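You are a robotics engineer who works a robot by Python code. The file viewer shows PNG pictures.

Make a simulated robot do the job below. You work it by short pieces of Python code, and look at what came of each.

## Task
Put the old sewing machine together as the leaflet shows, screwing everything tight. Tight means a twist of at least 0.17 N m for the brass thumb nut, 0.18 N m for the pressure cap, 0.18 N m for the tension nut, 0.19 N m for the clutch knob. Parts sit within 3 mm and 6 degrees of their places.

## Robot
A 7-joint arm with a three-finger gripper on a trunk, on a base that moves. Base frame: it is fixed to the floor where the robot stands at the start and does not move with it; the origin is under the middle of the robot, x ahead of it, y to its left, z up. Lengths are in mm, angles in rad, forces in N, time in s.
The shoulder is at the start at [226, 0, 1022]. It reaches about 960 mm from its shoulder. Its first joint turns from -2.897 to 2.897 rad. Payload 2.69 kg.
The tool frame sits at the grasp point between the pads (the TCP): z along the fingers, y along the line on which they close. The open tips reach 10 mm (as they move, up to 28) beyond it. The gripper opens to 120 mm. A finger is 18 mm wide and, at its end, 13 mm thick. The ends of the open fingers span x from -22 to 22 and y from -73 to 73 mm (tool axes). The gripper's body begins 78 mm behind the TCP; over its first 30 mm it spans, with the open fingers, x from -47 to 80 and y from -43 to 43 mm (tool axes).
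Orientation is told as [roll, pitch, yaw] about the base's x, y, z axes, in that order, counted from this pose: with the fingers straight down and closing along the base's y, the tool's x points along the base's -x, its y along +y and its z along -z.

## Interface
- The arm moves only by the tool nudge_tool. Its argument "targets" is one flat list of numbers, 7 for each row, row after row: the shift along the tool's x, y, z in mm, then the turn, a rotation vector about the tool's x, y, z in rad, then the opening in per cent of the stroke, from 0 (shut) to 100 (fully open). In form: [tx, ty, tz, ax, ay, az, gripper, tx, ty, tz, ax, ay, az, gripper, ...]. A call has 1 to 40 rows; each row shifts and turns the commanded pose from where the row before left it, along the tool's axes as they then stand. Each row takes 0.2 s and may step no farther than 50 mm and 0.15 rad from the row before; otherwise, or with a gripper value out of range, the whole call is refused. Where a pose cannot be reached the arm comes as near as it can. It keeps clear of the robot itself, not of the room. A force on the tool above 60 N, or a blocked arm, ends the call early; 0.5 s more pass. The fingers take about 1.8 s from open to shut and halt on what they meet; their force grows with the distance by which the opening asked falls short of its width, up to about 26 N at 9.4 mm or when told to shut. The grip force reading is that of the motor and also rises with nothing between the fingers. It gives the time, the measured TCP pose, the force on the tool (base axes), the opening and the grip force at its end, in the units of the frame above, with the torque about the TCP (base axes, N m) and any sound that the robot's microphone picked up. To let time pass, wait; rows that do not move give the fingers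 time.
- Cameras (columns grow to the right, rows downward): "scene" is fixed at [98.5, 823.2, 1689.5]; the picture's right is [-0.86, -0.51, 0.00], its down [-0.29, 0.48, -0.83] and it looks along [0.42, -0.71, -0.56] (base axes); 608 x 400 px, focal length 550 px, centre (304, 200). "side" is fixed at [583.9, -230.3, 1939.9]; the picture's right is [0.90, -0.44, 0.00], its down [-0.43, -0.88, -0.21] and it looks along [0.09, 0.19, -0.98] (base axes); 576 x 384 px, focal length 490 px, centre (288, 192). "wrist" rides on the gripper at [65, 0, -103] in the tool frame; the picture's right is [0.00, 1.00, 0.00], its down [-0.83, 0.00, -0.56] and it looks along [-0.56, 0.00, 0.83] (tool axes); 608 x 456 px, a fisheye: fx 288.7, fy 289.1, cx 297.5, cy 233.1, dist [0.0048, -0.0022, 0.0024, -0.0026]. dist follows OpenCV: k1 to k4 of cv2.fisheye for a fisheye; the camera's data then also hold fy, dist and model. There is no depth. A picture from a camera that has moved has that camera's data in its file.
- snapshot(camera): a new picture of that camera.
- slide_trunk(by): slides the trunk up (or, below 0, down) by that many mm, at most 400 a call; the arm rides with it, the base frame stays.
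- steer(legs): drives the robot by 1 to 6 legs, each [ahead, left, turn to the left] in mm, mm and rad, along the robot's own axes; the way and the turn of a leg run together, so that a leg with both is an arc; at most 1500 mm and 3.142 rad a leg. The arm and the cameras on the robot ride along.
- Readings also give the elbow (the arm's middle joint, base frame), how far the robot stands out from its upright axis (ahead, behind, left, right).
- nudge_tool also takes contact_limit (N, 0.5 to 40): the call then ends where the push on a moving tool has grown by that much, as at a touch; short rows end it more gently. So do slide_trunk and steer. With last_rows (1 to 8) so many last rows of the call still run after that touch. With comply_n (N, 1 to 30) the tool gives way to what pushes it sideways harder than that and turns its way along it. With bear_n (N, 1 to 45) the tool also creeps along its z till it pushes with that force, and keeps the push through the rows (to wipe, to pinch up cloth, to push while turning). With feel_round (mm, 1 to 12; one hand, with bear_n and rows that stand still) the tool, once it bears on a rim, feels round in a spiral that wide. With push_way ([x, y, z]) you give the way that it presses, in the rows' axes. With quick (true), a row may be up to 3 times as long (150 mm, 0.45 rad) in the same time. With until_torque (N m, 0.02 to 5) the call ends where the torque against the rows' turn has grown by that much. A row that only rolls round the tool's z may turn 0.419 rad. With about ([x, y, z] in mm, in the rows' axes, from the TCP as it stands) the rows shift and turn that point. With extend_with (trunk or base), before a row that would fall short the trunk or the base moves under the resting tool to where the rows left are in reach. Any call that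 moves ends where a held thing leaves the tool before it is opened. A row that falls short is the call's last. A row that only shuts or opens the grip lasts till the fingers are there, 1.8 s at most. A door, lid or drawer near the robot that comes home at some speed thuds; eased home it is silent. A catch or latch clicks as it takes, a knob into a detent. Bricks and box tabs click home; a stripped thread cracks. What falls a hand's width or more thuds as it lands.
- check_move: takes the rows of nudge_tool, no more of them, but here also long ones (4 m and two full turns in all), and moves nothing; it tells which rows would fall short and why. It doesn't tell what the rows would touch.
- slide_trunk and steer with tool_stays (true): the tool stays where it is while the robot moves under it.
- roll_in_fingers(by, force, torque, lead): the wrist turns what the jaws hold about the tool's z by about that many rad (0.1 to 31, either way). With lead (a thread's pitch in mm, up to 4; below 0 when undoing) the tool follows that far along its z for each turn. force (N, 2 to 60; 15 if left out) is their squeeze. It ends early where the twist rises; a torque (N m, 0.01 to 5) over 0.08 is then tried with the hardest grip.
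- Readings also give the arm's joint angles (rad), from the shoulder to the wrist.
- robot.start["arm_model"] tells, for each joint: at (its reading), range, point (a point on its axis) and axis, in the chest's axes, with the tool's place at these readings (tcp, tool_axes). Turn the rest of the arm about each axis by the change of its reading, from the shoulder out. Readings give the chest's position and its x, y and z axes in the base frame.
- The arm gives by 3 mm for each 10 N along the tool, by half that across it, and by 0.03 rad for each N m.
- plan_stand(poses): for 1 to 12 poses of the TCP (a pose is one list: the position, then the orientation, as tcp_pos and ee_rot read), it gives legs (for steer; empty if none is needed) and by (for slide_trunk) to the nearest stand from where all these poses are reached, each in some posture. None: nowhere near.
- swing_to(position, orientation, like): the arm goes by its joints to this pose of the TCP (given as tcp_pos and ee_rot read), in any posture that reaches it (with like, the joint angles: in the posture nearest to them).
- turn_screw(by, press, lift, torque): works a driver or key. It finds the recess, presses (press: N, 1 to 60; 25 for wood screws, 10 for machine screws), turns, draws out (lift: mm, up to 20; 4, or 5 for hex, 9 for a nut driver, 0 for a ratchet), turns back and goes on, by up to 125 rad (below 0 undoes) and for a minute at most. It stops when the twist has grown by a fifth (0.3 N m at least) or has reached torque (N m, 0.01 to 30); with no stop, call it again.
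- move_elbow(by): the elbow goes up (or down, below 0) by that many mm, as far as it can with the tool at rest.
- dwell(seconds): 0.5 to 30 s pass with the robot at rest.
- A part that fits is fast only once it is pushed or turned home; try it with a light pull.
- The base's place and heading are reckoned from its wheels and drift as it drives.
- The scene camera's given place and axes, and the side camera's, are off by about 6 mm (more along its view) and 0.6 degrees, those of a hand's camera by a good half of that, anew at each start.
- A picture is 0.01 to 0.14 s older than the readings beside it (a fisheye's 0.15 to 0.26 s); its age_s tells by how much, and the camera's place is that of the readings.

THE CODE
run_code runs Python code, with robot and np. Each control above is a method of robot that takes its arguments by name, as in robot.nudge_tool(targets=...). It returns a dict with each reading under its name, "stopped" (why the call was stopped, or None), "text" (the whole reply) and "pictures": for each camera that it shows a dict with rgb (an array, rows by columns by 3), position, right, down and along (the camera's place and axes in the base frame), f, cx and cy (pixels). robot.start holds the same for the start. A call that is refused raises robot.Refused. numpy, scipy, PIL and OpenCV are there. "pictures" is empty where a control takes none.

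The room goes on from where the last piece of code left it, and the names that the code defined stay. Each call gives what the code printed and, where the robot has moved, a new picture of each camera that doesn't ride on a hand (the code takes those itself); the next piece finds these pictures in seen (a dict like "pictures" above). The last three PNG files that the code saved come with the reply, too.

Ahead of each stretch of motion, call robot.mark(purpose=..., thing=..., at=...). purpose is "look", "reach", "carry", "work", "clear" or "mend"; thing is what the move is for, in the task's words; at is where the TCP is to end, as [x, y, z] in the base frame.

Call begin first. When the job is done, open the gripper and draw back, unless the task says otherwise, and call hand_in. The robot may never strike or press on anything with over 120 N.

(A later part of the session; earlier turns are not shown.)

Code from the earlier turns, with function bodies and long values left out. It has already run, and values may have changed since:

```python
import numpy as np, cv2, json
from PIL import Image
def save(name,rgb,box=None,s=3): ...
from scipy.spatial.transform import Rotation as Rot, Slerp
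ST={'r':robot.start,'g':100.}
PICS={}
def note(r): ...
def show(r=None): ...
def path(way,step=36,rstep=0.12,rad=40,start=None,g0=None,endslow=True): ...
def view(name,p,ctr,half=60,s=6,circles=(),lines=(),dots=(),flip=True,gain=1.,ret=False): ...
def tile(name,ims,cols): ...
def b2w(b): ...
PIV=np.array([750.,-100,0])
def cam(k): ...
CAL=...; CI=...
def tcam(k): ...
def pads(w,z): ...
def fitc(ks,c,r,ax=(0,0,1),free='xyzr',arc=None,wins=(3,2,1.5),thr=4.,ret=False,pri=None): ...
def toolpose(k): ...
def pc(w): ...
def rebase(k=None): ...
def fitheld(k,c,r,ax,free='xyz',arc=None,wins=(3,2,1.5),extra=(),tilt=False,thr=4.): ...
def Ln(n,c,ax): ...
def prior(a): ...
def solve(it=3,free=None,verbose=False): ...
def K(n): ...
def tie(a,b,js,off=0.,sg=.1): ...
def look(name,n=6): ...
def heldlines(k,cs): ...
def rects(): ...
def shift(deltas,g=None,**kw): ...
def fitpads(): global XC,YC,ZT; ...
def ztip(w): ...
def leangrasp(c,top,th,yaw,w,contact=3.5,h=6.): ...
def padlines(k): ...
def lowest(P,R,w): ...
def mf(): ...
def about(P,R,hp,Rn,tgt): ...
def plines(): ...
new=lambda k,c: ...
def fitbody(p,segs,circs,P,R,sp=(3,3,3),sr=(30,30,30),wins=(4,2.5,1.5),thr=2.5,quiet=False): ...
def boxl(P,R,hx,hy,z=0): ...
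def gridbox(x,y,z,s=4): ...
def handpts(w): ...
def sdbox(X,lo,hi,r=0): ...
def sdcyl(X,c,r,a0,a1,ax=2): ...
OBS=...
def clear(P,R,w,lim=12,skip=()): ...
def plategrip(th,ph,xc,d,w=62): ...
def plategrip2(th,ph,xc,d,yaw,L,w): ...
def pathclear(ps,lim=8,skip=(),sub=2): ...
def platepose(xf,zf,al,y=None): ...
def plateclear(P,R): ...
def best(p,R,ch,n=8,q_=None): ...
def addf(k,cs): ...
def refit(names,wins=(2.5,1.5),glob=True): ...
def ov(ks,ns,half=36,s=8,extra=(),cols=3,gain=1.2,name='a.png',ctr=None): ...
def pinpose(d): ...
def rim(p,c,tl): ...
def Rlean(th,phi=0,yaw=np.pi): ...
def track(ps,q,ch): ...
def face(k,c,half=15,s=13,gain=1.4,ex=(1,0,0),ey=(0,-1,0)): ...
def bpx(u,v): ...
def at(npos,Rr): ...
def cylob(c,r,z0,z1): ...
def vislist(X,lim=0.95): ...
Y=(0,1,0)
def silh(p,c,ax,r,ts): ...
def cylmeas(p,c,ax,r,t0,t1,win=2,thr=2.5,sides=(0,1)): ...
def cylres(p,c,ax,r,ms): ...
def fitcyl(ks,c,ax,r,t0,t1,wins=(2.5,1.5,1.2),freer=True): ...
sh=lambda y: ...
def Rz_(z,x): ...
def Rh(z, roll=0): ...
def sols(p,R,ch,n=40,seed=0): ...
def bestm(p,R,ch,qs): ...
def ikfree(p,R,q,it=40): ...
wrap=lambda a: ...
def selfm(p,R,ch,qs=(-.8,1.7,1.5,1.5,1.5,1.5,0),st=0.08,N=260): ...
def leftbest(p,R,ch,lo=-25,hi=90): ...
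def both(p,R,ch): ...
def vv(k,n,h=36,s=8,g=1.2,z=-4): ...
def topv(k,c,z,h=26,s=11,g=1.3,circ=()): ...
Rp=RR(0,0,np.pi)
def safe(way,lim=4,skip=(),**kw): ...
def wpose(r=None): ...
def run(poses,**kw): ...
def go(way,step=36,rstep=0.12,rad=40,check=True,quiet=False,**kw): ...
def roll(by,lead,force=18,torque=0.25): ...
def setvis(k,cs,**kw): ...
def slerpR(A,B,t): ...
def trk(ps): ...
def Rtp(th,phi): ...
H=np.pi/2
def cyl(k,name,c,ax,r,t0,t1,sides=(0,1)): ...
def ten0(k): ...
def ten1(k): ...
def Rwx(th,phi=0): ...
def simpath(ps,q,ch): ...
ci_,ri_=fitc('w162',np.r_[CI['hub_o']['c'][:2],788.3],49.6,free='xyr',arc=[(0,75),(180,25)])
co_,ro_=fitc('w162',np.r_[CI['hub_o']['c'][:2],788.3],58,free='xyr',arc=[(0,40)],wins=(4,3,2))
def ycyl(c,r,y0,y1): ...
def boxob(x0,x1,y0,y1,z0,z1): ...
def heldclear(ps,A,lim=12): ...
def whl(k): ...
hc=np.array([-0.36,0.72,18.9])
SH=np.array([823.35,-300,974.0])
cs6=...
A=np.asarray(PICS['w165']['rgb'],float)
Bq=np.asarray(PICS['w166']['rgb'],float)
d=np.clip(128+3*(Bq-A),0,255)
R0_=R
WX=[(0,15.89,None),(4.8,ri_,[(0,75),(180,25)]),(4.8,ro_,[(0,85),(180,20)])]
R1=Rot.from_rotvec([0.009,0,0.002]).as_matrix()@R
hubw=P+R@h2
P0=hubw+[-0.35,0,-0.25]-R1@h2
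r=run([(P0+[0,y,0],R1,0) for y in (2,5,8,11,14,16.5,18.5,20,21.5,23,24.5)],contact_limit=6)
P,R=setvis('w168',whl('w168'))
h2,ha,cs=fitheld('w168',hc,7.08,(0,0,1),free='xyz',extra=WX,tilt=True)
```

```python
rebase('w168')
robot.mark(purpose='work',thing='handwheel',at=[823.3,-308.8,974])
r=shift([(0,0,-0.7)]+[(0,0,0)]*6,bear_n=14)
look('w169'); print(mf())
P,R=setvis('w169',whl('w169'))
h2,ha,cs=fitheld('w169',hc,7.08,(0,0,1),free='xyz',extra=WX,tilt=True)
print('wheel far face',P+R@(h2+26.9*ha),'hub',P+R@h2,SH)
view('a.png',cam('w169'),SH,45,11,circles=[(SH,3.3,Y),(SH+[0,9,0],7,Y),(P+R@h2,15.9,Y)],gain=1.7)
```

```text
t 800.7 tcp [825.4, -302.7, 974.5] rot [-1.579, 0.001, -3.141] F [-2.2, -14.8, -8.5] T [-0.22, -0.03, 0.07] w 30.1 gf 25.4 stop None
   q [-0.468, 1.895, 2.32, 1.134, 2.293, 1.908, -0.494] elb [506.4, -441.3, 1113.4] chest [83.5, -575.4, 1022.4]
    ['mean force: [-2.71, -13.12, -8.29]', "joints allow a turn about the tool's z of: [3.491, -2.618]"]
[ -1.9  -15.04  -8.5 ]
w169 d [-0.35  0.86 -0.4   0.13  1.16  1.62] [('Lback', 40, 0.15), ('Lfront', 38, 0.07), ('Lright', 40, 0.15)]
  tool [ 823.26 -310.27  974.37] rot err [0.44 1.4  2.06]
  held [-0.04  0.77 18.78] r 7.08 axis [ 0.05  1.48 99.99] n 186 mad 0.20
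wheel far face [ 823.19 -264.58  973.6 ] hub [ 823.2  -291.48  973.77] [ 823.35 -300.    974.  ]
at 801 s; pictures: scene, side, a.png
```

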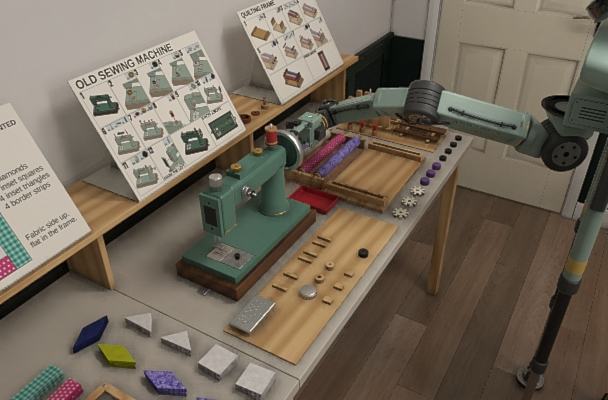

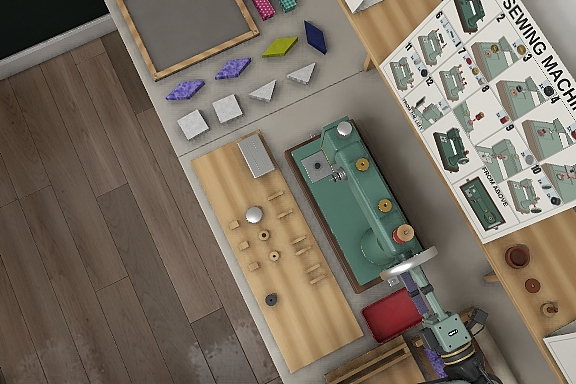

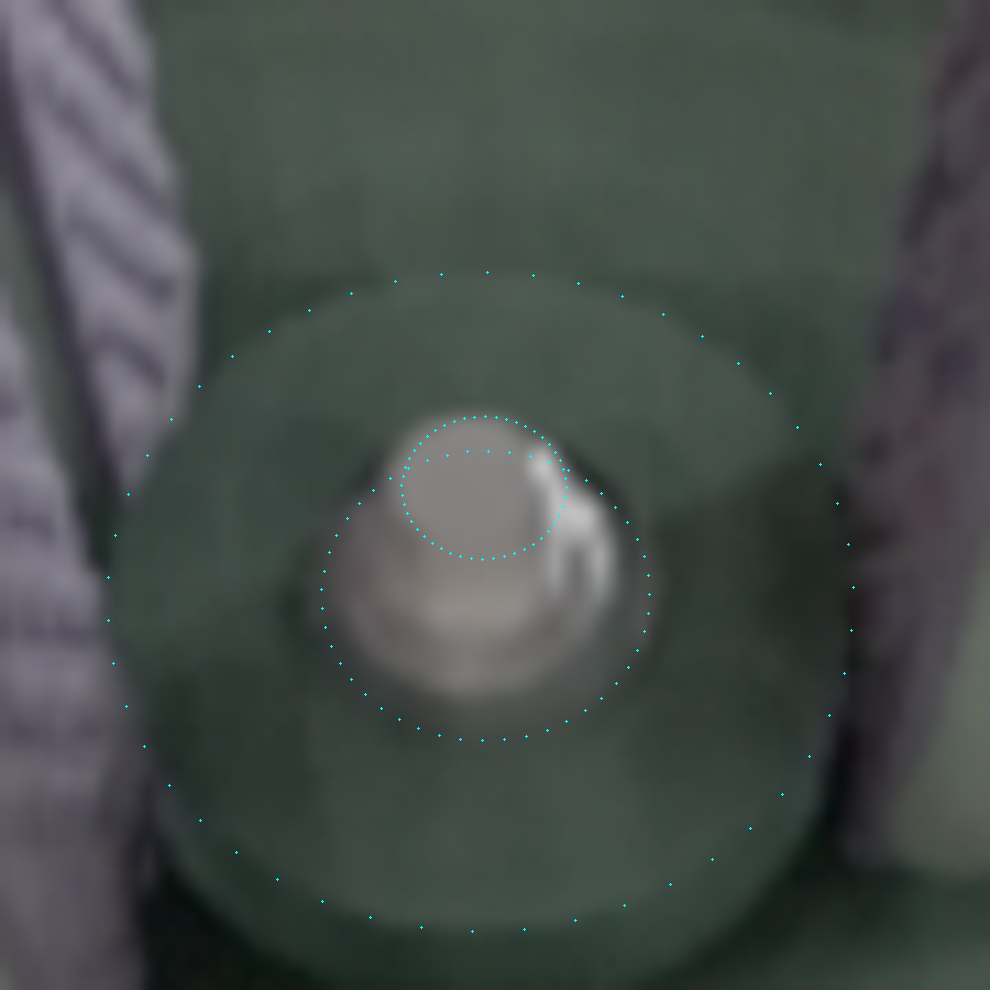

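```python
SH=np.array([823.3,-300,973.6])
ST['cmd']=(P,R)
robot.mark(purpose='clear',thing='handwheel',at=[823.3,-345,974])
r=shift([(-0.5,-3.5,-1.2,0),(-0.3,-2.5,-1.8,0),(0,0,0,pc(44))])
look('w170'); print(mf())
P,R=setvis('w170',whl('w170'))
chub,_=fitc('w170',(823.3,-291.5,973.3),15.89,Y,free='xyz',thr=2)
ctip,rtip=fitc('w170',SH,3.3,Y,free='xzr',thr=2,arc=(180,100))
view('a.png',cam('w170'),SH,45,11,circles=[(SH,3.3,Y),(SH+[0,8.5,0],7,Y),(chub,15.9,Y)],gain=1.7)
```

```text
t 802.3 tcp [822.7, -300.2, 974.7] rot [-1.584, 0.007, 3.139] F [0.5, -3.1, 1.0] T [-0.02, -0.01, 0.01] w 43.9 gf 0.0 stop None
   q [-0.473, 1.899, 2.32, 1.145, 2.299, 1.909, -0.503] elb [501.4, -440.8, 1114.9] chest [82.5, -576.0, 1022.3]
    ["joints allow a turn about the tool's z of: [3.491, -2.618]"]
[ 0.18 -1.96  1.42]
w170 d [-0.41  1.29  1.64  2.24  1.77  1.47] [('Lback', 40, 0.12), ('Lfront', 39, 0.08), ('Lright', 40, 0.06)]
  tool [ 821.73 -308.4   974.18] rot err [ 4.23 -1.7  -1.87]
  circle [ 823.85 -291.57  972.58] r 15.89 n 84 mad 0.12
  circle [ 824.09 -300.    973.39] r 3.62 n 13 mad 0.19
at 803 s; pictures: scene, side, a.png
```

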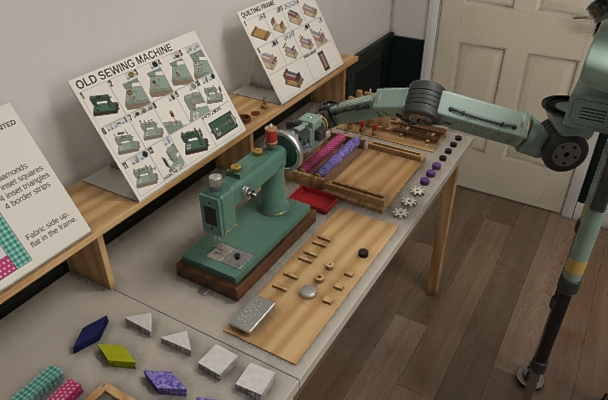

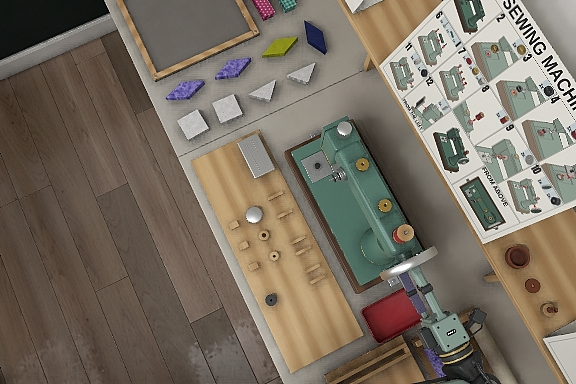

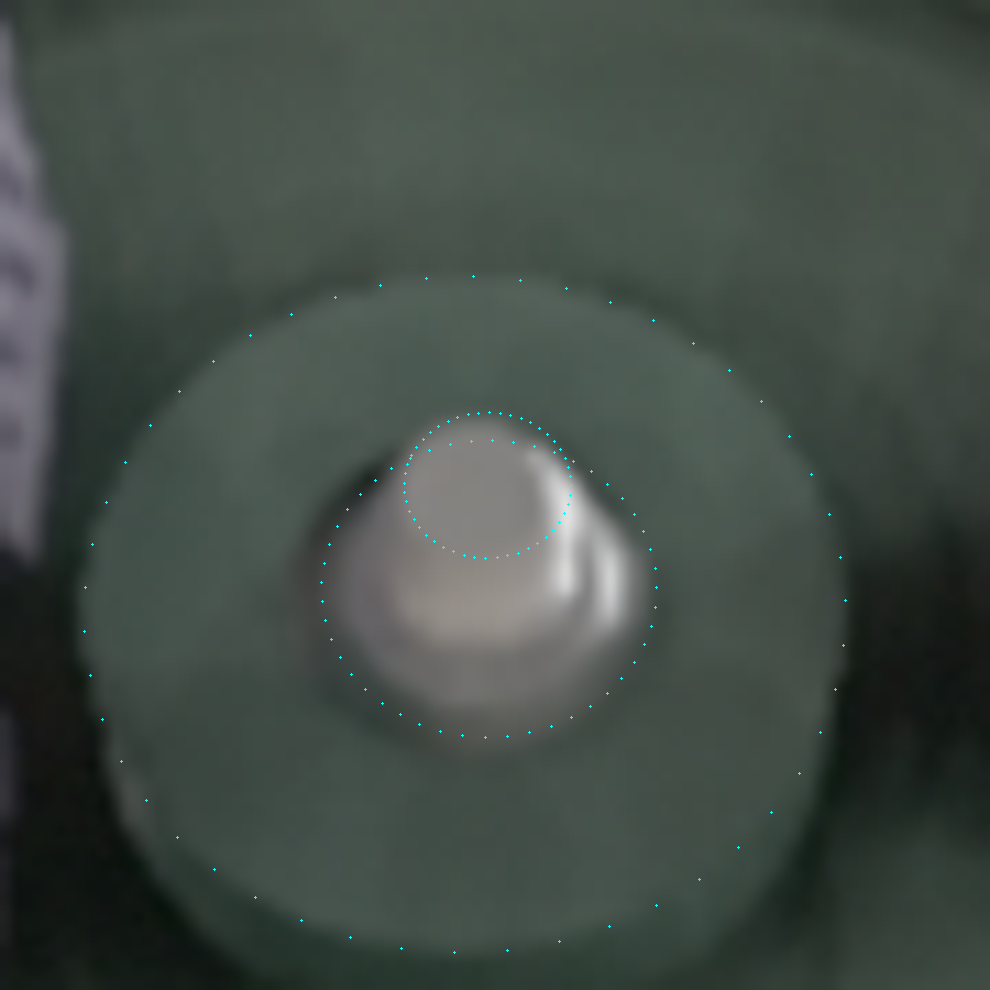

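```python
import inspect
a=robot.snapshot(camera='scene')['pictures']['scene']; b=robot.snapshot(camera='side')['pictures']['side']
Image.fromarray(np.asarray(a['rgb'])).resize((1216,800),Image.BICUBIC).save('a.png')
Image.fromarray(np.asarray(b['rgb'])).resize((1152,768),Image.BICUBIC).save('b.png')
import os; print(sorted(os.listdir('.'))[:60])
print([k for k in CI if not '_w' in k])
```

```text
['.link', '.mark', '.new', '.shown', 'a.png', 'b.png', 'c.png', 'now.json', 'pics', 'printed.txt']
['race_o', 'race_i', 'case_o', 'bob_o', 'bob_h', 'nutA_h', 'nutB_h', 'nutA_o', 'nutB_o', 'cov1', 'cov2', 'well', 'hub_h', 'hub_o', 'spool_o', 'spool_h', 'disc1', 'disc2', 'felt', 'tnut', 'tspr', 'case_i', 'Lback', 'Lleft', 'Lrecb', 'Lrecb2', 'Lrecr', 'Lrecf', 'Lrecl', 'case_b', 'bob_b', 'nutB_b', 'race_b', 'knob', 'knob_b', 'Sf', 'Sb', 'Sl', 'Sr', 'Nf', 'Nb', 'Nl', 'Nr', 'pin_o', 'rim_i', 'Sb2', 'knob2b', 'knob2', 'Dl', 'Dr', 'Df', 'Db', 'st1', 'st2', 'bush_o', 'bush_i', 'cap_o', 'clutch_o', 'sstand', 'spr_t', 'boss_o', 'boss_i', 'pin2', 'pintip', 'nutC', 'nutD', 'nutE', 'nut1', 'nut2', 'felt2', 'tbase', 'tb2', 'ttip', 'pstand', 'Lfront', 'Lright', 'spool2']
at 803 s; pictures: a.png, b.png
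```

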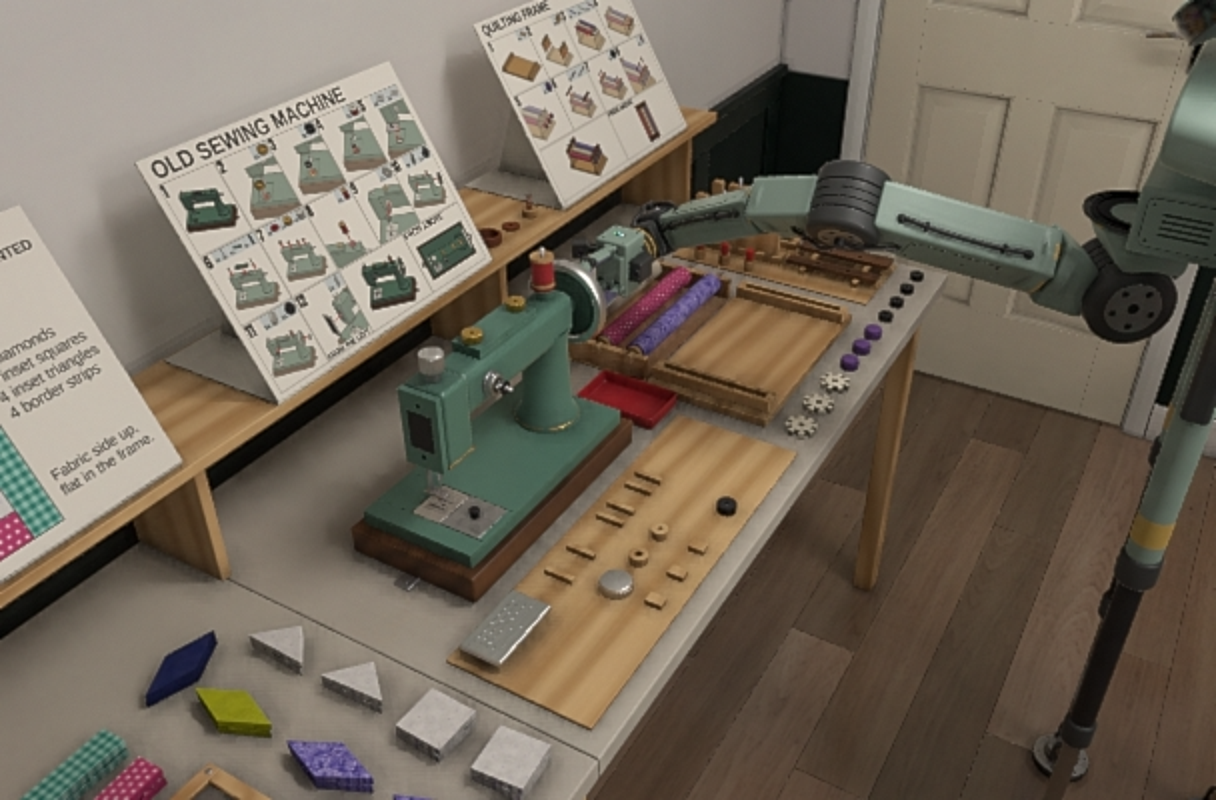

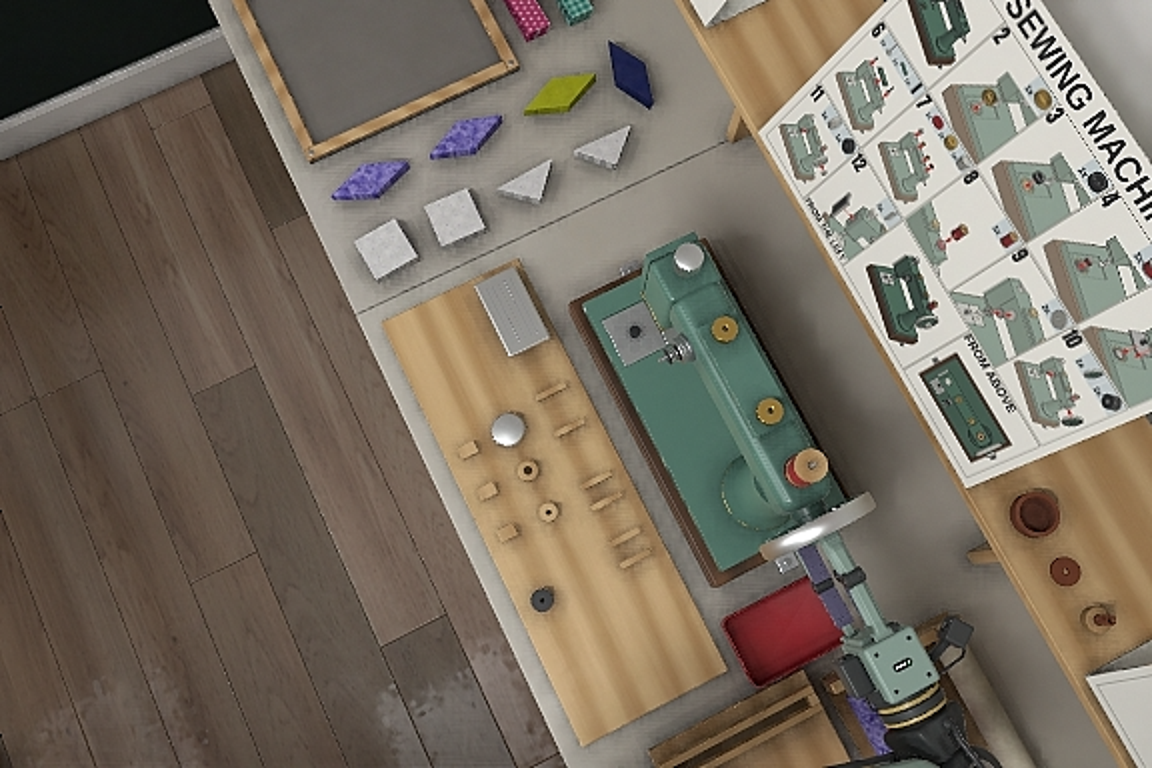

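```python
rebase('w170'); P,R=ST['cmd']; print(P,R, CAL['d']['w170'])
OBS['wheel']=ycyl(SH,61,-287,-264)
OBS['hub']=ycyl(SH,18,-291.5,-280)
view('a.png',cam('w170'),(304,228),(304,228),2,circles=[(SH,3.5,Y)],gain=1.3)
print(CI['clutch_o'],CI['hub_o'])
K=CI['clutch_o']['c']
way=[(P+[0,-36,0],R,40),((760,-378,968),Rwx(.78*H),42),((660,-330,908),Rwx(.3*H),44),((598,-170,872),Rp,44),((K[0],K[1],842),Rp,44)]
ps=path(way,40,.12,50); print(len(ps)); print(pathclear(ps,10,skip=('wheel','hub','stub','shaft'))); print(pathclear(ps,10)); trk(ps)
```

```text
[ 821.73 -308.4   974.18] [[ 1.    0.    0.  ]
 [-0.    0.01  1.  ]
 [ 0.   -1.    0.01]] [-0.41  1.29  1.64  2.24  1.77  1.47]
{'c': array([596.34, -21.33, 778.74]), 'r': 19.01610324722189, 'ax': array([0., 0., 1.])} {'c': array([ 593.63, -317.91,  793.1 ]), 'r': 15.889179739531327, 'ax': array([0., 0., 1.])}
20
[]
[(0, (2.9, 'f1tip', 'wheel'))]
0.000 0.07 [-0.44  1.9   2.31  1.15  2.29  1.94 -0.5 ] [ 508.52 -449.71 1114.92]
0.000 0.03 [-0.46  1.93  2.25  1.23  2.22  1.98 -0.53] [ 503.38 -446.45 1127.47]
0.000 0.04 [-0.51  1.99  2.2   1.34  2.1   1.97 -0.59] [ 490.38 -435.62 1150.02]
0.000 0.04 [-0.58  2.02  2.11  1.44  2.01  1.96 -0.62] [ 476.09 -419.11 1163.69]
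0.000 0.07 [-0.66  2.05  2.03  1.52  1.94  1.94 -0.65] [ 460.13 -399.9  1173.02]
0.000 0.11 [-0.75  2.06  1.96  1.58  1.87  1.89 -0.66] [ 441.95 -378.27 1178.47]
0.000 0.11 [-0.85  2.06  1.89  1.64  1.8   1.84 -0.65] [ 421.9  -356.35 1181.17]
0.000 0.11 [-0.94  2.05  1.82  1.68  1.74  1.78 -0.64] [ 400.3  -334.94 1181.22]
0.000 0.13 [-1.04  2.04  1.76  1.72  1.68  1.73 -0.61] [ 377.41 -314.34 1178.33]
0.000 0.15 [-1.13  2.01  1.71  1.75  1.63  1.68 -0.57] [ 353.16 -294.59 1172.26]
0.000 0.18 [-1.23  1.98  1.66  1.76  1.58  1.62 -0.5 ] [ 325.8  -275.01 1162.56]
0.000 0.23 [-1.33  1.94  1.63  1.73  1.53  1.58 -0.39] [ 297.71 -257.7  1149.67]
0.000 0.27 [-1.41  1.89  1.61  1.67  1.49  1.56 -0.25] [ 272.74 -244.02 1133.9 ]
0.000 0.32 [-1.46  1.84  1.6   1.57  1.43  1.55 -0.11] [ 254.43 -234.42 1116.96]
0.000 0.37 [-1.49  1.79  1.59  1.44  1.38  1.58  0.05] [ 247.17 -228.64 1099.61]
0.000 0.40 [-1.48  1.76  1.61  1.31  1.38  1.59  0.17] [ 250.09 -227.1  1089.51]
0.000 0.42 [-1.44  1.74  1.63  1.16  1.39  1.59  0.28] [ 262.08 -228.11 1081.14]
0.000 0.41 [-1.39  1.72  1.64  0.98  1.41  1.59  0.41] [ 281.78 -231.79 1072.17]
0.000 0.41 [-1.32  1.7   1.66  0.8   1.42  1.6   0.53] [ 303.8  -237.9  1064.74]
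0.000 0.40 [-1.28  1.69  1.66  0.69  1.43  1.6   0.59] [ 317.86 -242.81 1060.83]
at 803 s; pictures: a.png
```

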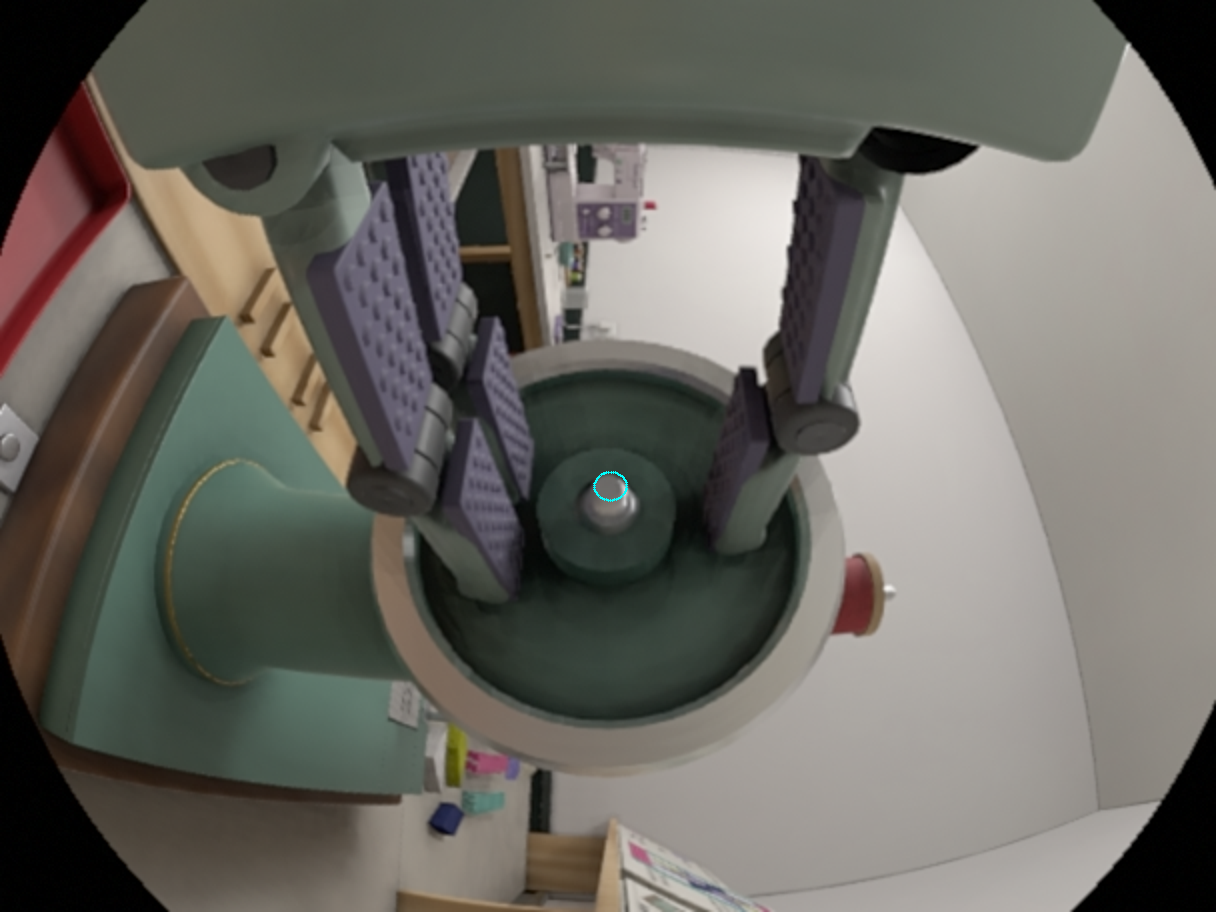

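```python
P,R=ST['cmd']
def w2b(p):
    Rb,tb=b2w(CAL['b'][ST['stand']]); return [float(a) for a in Rb.T@(np.array(p,float)-tb-PIV)+PIV]
robot.mark(purpose='clear',thing='handwheel',at=w2b(P+[0,-30,0]))
go([(P+[0,-30,0],R,40)],step=20)
look('w171')
P,R=setvis('w171',whl('w171'))
rebase('w171')
view('a.png',cam('w171'),SH,80,6,circles=[(SH,3.5,Y),(SH+[0,8.5,0],15.9,Y),(SH+[0,8.5,0],6,Y)],gain=1.5)
```

```text
t 804.4 tcp [824.3, -331.6, 971.5] rot [-1.581, 0.003, 3.141] F [0.4, -0.5, -0.3] T [0.0, -0.04, -0.02] w 47.8 gf 0.1 stop None
   q [-0.429, 1.89, 2.313, 1.145, 2.281, 1.953, -0.51] elb [510.4, -457.4, 1112.6] chest [82.5, -575.9, 1022.2]
    ["joints allow a turn about the tool's z of: [3.491, -2.443]"]
   world [ 823.18 -340.26  971.5 ] err [ 1.46 -1.86 -2.68] [-2.67 -1.69 -1.37]
w171 d [ 0.38  0.82  0.17  0.63 -0.13  1.57] [('Lback', 40, 0.14), ('Lfront', 29, 0.08), ('Lright', 40, 0.07)]
  tool [ 822.69 -339.06  971.93] rot err [-1.63  0.86  2.41]
at 805 s; pictures: scene, side, a.png
```

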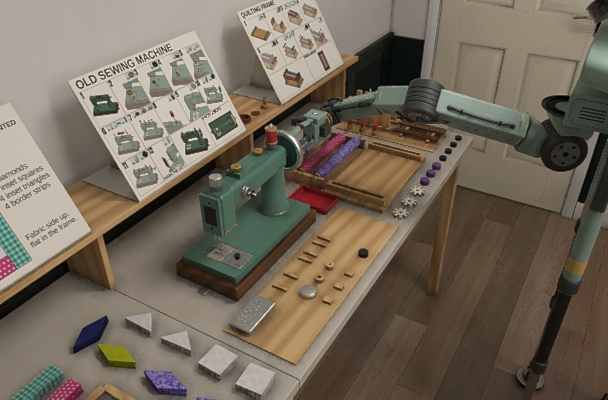

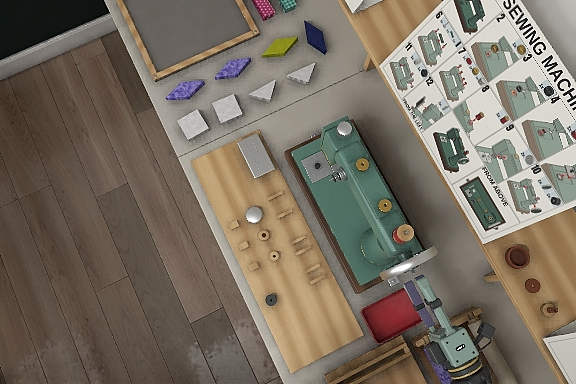

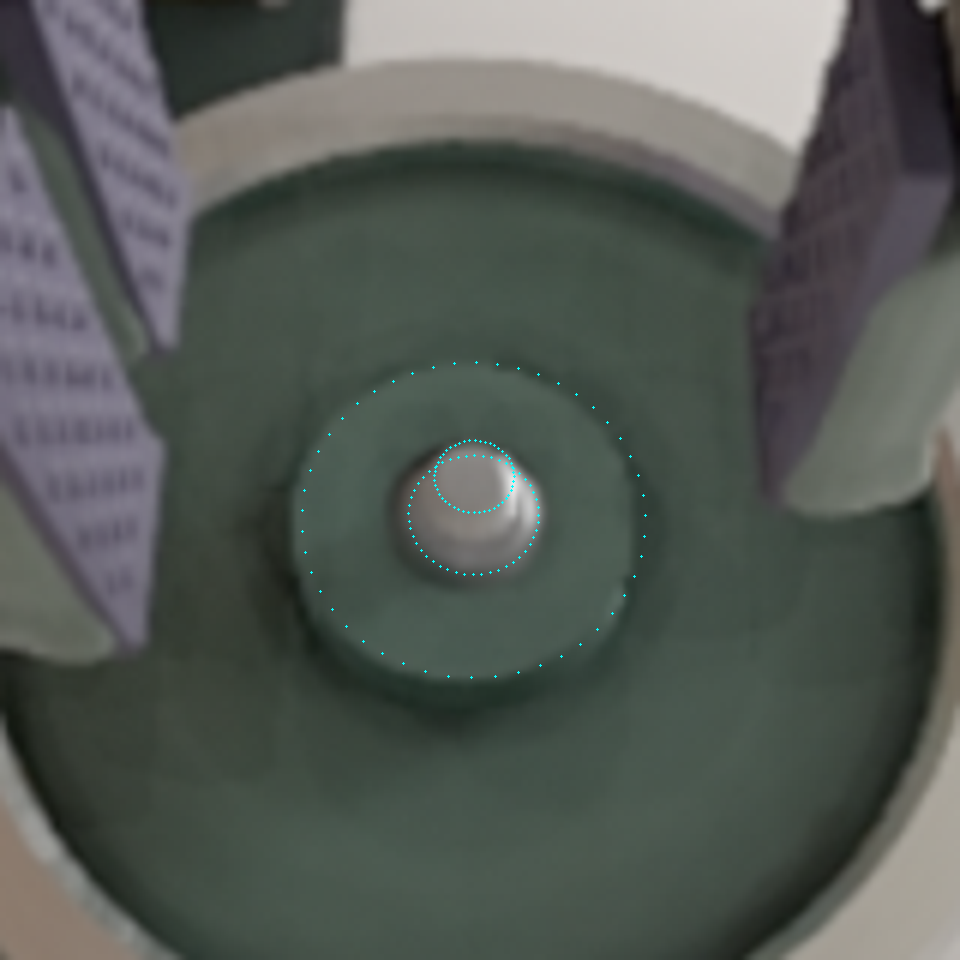

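```python
c,r=fitc(['w171'],SH,3.5,Y,free='xz',wins=(2,1.5,1.2),thr=2)
c,r=fitc(['w170'],SH,3.5,Y,free='xz',wins=(2,1.5,1.2),thr=2)
c,r=fitc(['w171','w170'],SH+[0,8.5,-.9],15.9,Y,free='xyz',wins=(2,1.5,1.2),thr=2)
view('a.png',cam('w171'),SH,170,3,circles=[((823.5,-286,972.7),48,Y),((823.5,-280,972.7),60,Y)],gain=1.5)
P,R=ST['cmd']
way=[(P+[-2,-12,0],R,40),((760,-380,968),Rwx(.78*H),42),((660,-330,908),Rwx(.3*H),44),((598,-170,872),Rp,44),((K[0],K[1],838),Rp,44)]
robot.mark(purpose='reach',thing='clutch knob',at=w2b((K[0],K[1],838)))
safe(way,step=40,rad=50)
look('w172')
P,R=setvis('w172',['clutch_o','pstand','sstand'])
view('b.png',cam('w172'),K,110,4,circles=[(CI[n]['c'],CI[n]['r']) for n in ['clutch_o','pstand','sstand']],gain=1.2)
```

```text
circle [ 823.83 -300.    973.25] r 3.50 n 14 mad 0.28
  circle [ 824.09 -300.    973.74] r 3.50 n 20 mad 0.55
  circle [ 823.64 -291.29  972.58] r 15.90 n 163 mad 0.18
t 810.0 tcp [598.6, -13.7, 836.7] rot [0.001, 0.0, -3.138] F [0.5, -0.2, -0.8] T [-0.01, 0.01, 0.01] w 52.0 gf 0.1 stop None
   q [-1.288, 1.662, 1.613, 0.702, 1.482, 1.613, 0.581] elb [316.6, -242.8, 1053.4] chest [82.7, -575.9, 1022.0]
    ["joints allow a turn about the tool's z of: [2.269, -3.491]"]
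   world [598.03 -21.97 836.7 ] err [ 1.69 -0.64 -1.3 ] [-1.   -0.    1.88]
w172 d [-0.27 -1.05  0.23  2.31  0.72  0.03] [('clutch_o', 89, 0.36), ('pstand', 42, 0.22), ('sstand', 27, 0.48)]
  tool [597.13 -22.38 836.63] rot err [1.24 1.25 1.49]
at 810 s; pictures: scene, side, a.png, b.png
```

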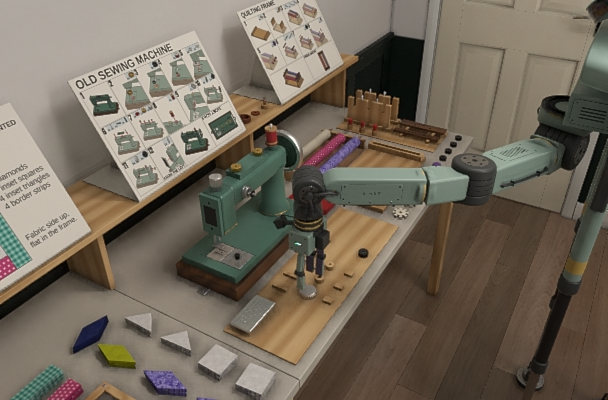

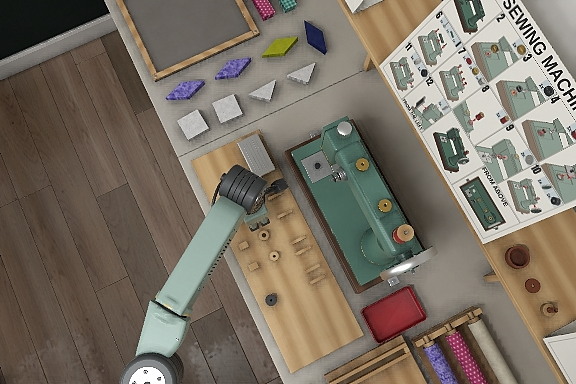

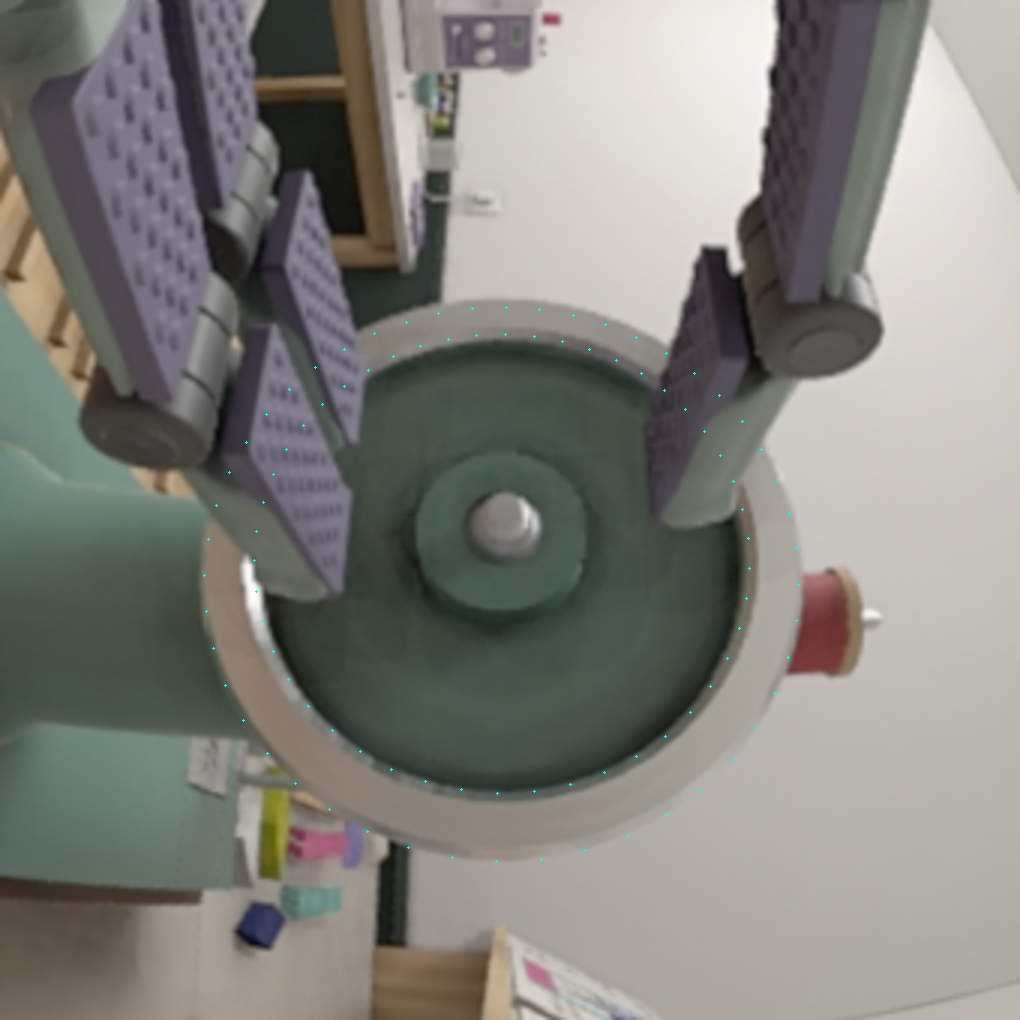

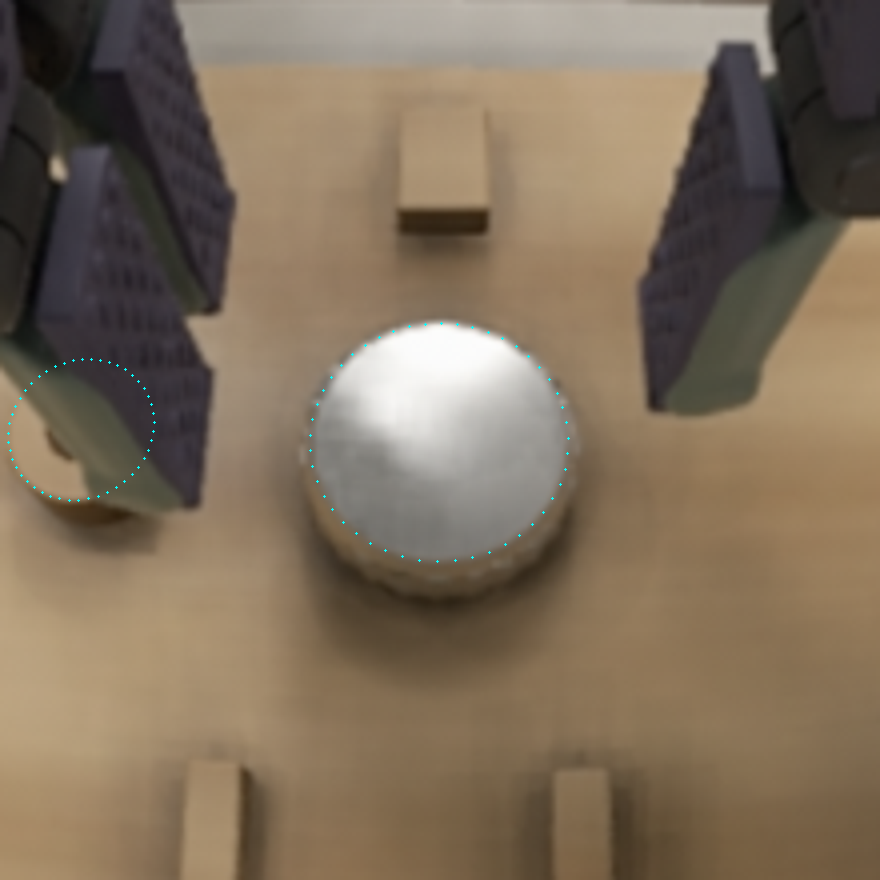

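```python
print(ztip(40),ztip(52),ztip(26),ztip(0))
rebase('w172')
T=np.array([K[0],K[1],766.3+1.3+ztip(39)])-Rp@np.array([-.6,.5,0]); print(T)
robot.mark(purpose='reach',thing='clutch knob',at=w2b(T))
go([(T+[0,0,12],Rp,43),(T+[0,0,1.0],Rp,42)],step=16,rad=8,contact_limit=4)
look('w173')
P,R=setvis('w173',['clutch_o','pstand'])
view('b.png',cam('w173'),K,110,4,circles=[(CI[n]['c'],CI[n]['r']) for n in ['clutch_o','pstand','sstand']],gain=1.2)
```

```text
26.511097166900537 26.176728626895493 26.055471287810757 22.67084198283835
[596.94 -20.83 794.11]
t 812.6 tcp [596.9, -12.6, 794.1] rot [0.001, -0.002, -3.138] F [0.0, 0.1, 0.0] T [0.01, 0.02, 0.01] w 50.8 gf 0.0 stop None
   q [-1.292, 1.606, 1.634, 0.707, 1.501, 1.559, 0.583] elb [316.3, -239.8, 1033.5] chest [82.6, -575.9, 1022.1]
    ["joints allow a turn about the tool's z of: [2.269, -3.491]"]
   world [596.33 -20.87 794.1 ] err [-0.61 -0.04 -1.01] [-1.    2.    1.88]
w173 d [-0.34 -0.11  0.39  3.12  0.86  0.23] [('clutch_o', 88, 0.44), ('pstand', 47, 0.28)]
  tool [595.77 -20.01 794.88] rot err [2.31 3.04 1.68]
at 813 s; pictures: scene, side, b.png
```

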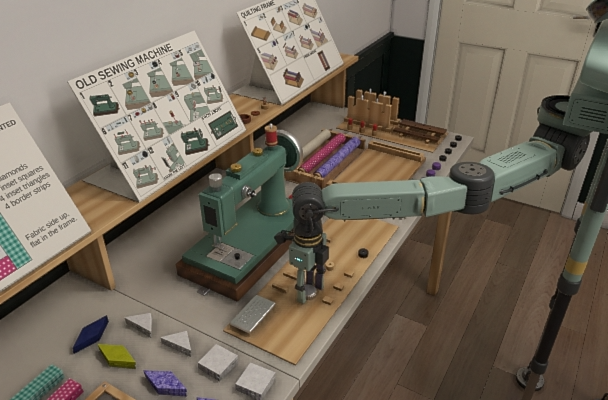

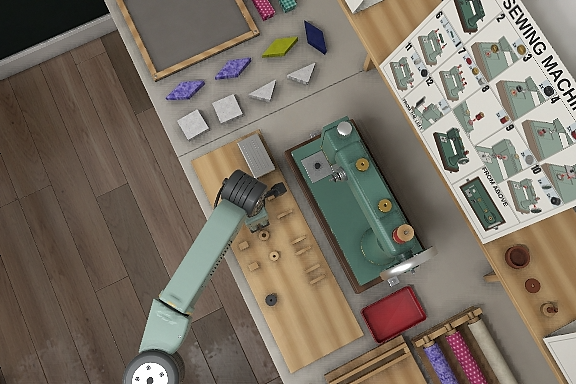

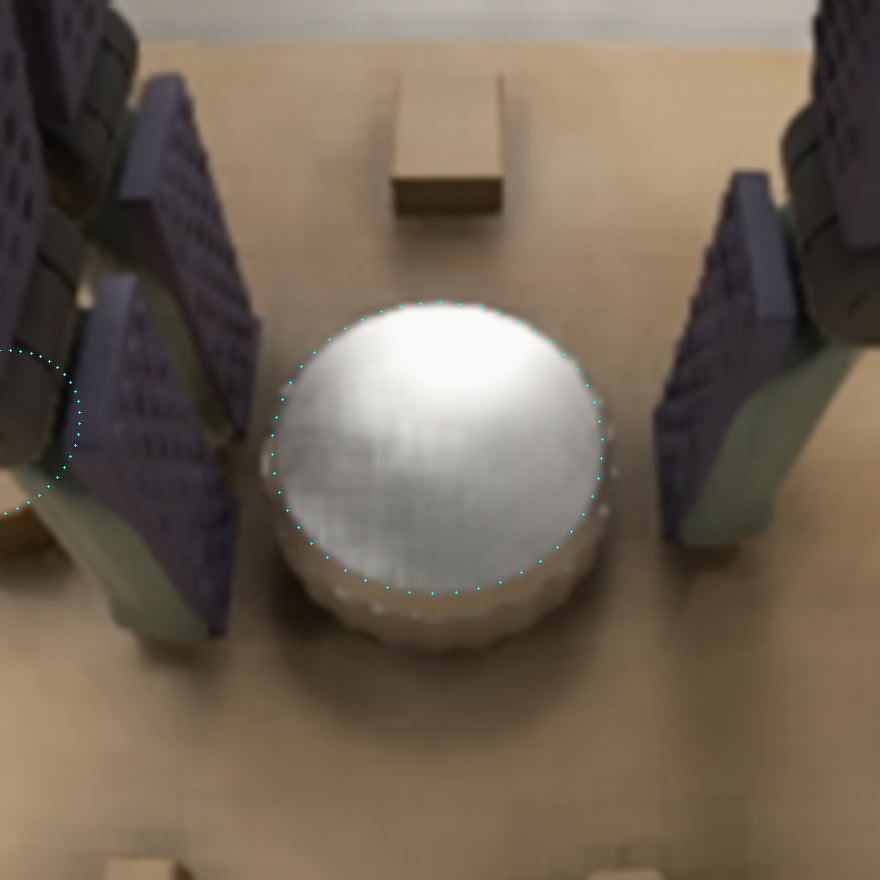

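```python
rebase('w173')
T=np.array([596.94,-20.83,795.8])
run([(T,Rp,38)]); 
r=run([(T,Rp,0),(T,Rp,0),(T,Rp,0)]); show(r)
robot.mark(purpose='carry',thing='clutch knob',at=w2b(SH+[0,-28,0]))
r=shift([(0,0,2),(0,0,3)])
note(robot.dwell(seconds=0.5)); look('w174'); show()
P,R=setvis('w174',['pstand'])
hc,ha,cs=fitheld('w174',(-.6,.5,17),19.0,(0,0,1),free='xyz')
view('b.png',tcam('w174'),hc,100,5,circles=cs,gain=1.2)
```

```text
t 815.1 tcp [598.3, -12.4, 796.1] rot [0.007, 0.001, -3.139] F [0.6, 0.7, -0.1] T [-0.01, 0.01, -0.01] w 40.7 gf 25.3 stop None
   q [-1.288, 1.606, 1.63, 0.698, 1.496, 1.562, 0.586] elb [317.8, -239.6, 1032.9] chest [82.6, -575.9, 1022.1]
    ['mean force: [0.14, 0.23, -0.08]', "joints allow a turn about the tool's z of: [2.269, -3.491]"]
t 815.9 tcp [599.2, -13.7, 801.0] rot [0.007, 0.001, -3.139] F [-0.2, -0.1, -0.6] T [-0.02, 0.01, -0.01] w 40.7 gf 24.9 stop None
   q [-1.288, 1.613, 1.628, 0.698, 1.494, 1.567, 0.586] elb [314.7, -238.8, 1035.9] chest [82.6, -575.9, 1022.0]
    ["joints allow a turn about the tool's z of: [2.269, -3.491]"]
t 816.9 tcp [599.2, -13.7, 801.1] rot [0.007, 0.001, -3.139] F [0.4, -0.5, -1.6] T [-0.02, 0.0, 0.04] w 40.7 gf 25.0 stop None
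   q [-1.288, 1.613, 1.628, 0.698, 1.494, 1.567, 0.586] elb [315.9, -240.9, 1032.8] chest [82.6, -575.9, 1022.0]
    ['mean force: [0.06, -0.33, -0.98]']
w174 d [-0.75  0.59 -0.21  1.05  0.16 -0.77] [('pstand', 46, 0.19)]
  tool [597.5  -20.55 800.91] rot err [-6.07 -1.17 -0.14]
  held [-1.62  0.68 18.5 ] r 19.00 axis [  0.   0. 100.] n 87 mad 0.25
at 817 s; pictures: scene, side, b.png
```

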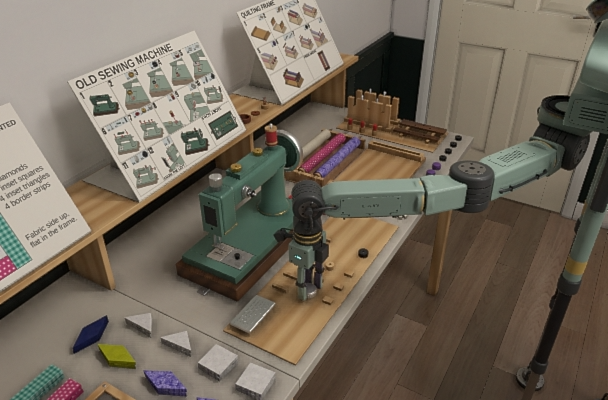

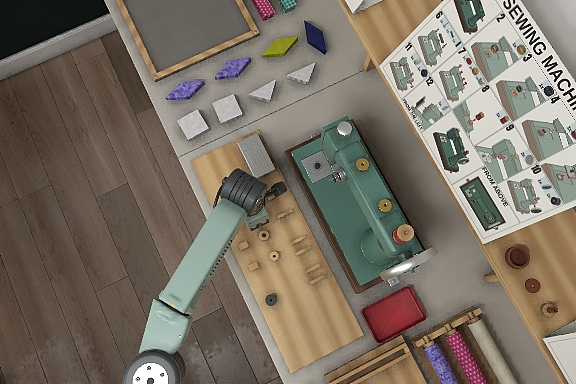

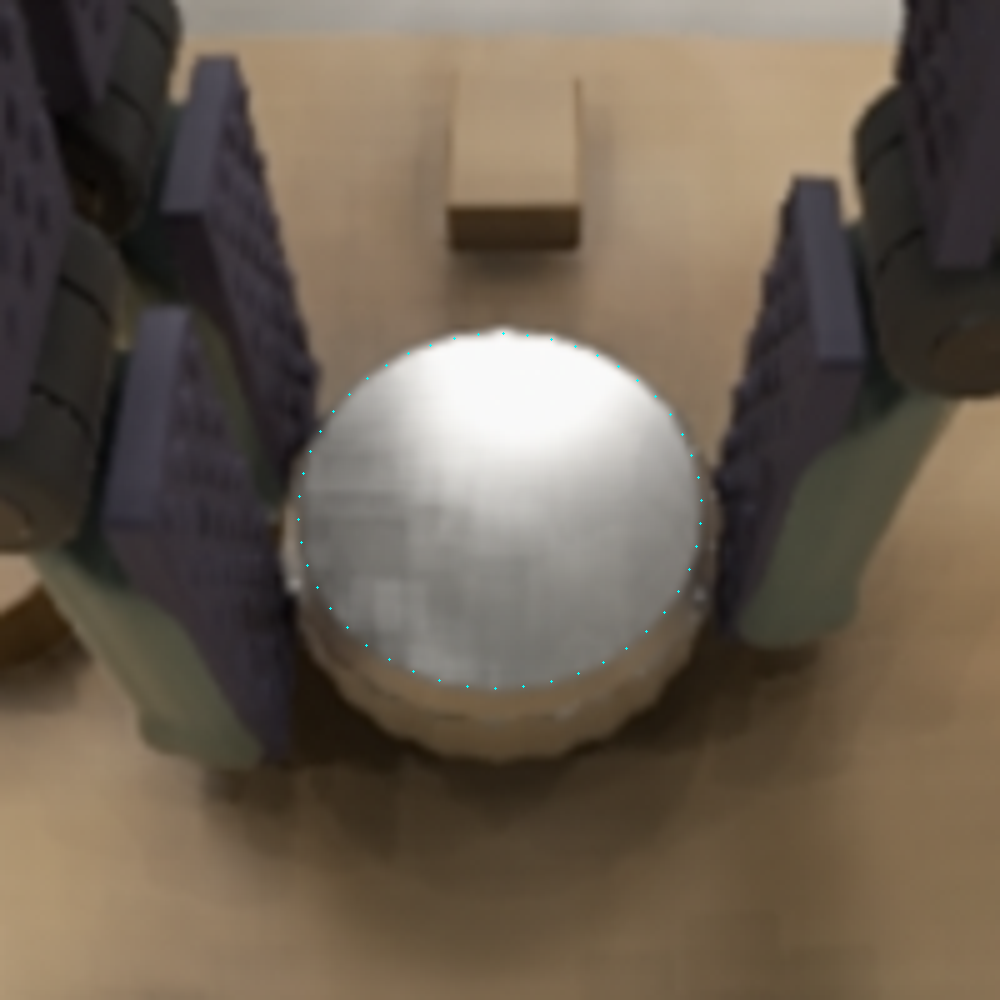

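```python
for k in ['w173','w174']:
    print(k)
    fitheld(k,(-.6,.5,17),19.0,(0,0,1),free='xyz')
    hc,ha,cs=fitheld(k,(-.6,.5,17.1 if k=='w174' else 16.2),19.0,(0,0,1),free='xyr')
c,r=fitc(['w172','w173'],K,19,free='xyzr')
P,R=toolpose('w173'); print('in tool w173',R.T@(c-P))
ims=[view('x',tcam(k),(-.6,.5,20),70,7,circles=[((-.8,.6,z),19,(0,0,1)),((-.8,.6,z+12.4),20.3,(0,0,1)),((-.8,.6,z+5),20.3,(0,0,1))],gain=1.4,ret=True) for k,z in (('w174',17.1),)]
ims.append(view('x',tcam('w174'),(-.6,.5,20),70,7,gain=1.4,ret=True))
tile('a.png',ims,2)
```

```text
w173
  held [-0.21  1.11 17.78] r 19.00 axis [  0.   0. 100.] n 89 mad 0.16
  held [ 0.64  1.07 16.2 ] r 18.75 axis [  0.   0. 100.] n 89 mad 0.16
w174
  held [-1.62  0.68 18.5 ] r 19.00 axis [  0.   0. 100.] n 87 mad 0.25
  held [-0.85  0.64 17.1 ] r 18.78 axis [  0.   0. 100.] n 87 mad 0.25
  circle [596.3  -21.08 778.58] r 18.78 n 178 mad 0.21
in tool w173 [ 0.58  1.11 16.3 ]
at 817 s; pictures: a.png
```

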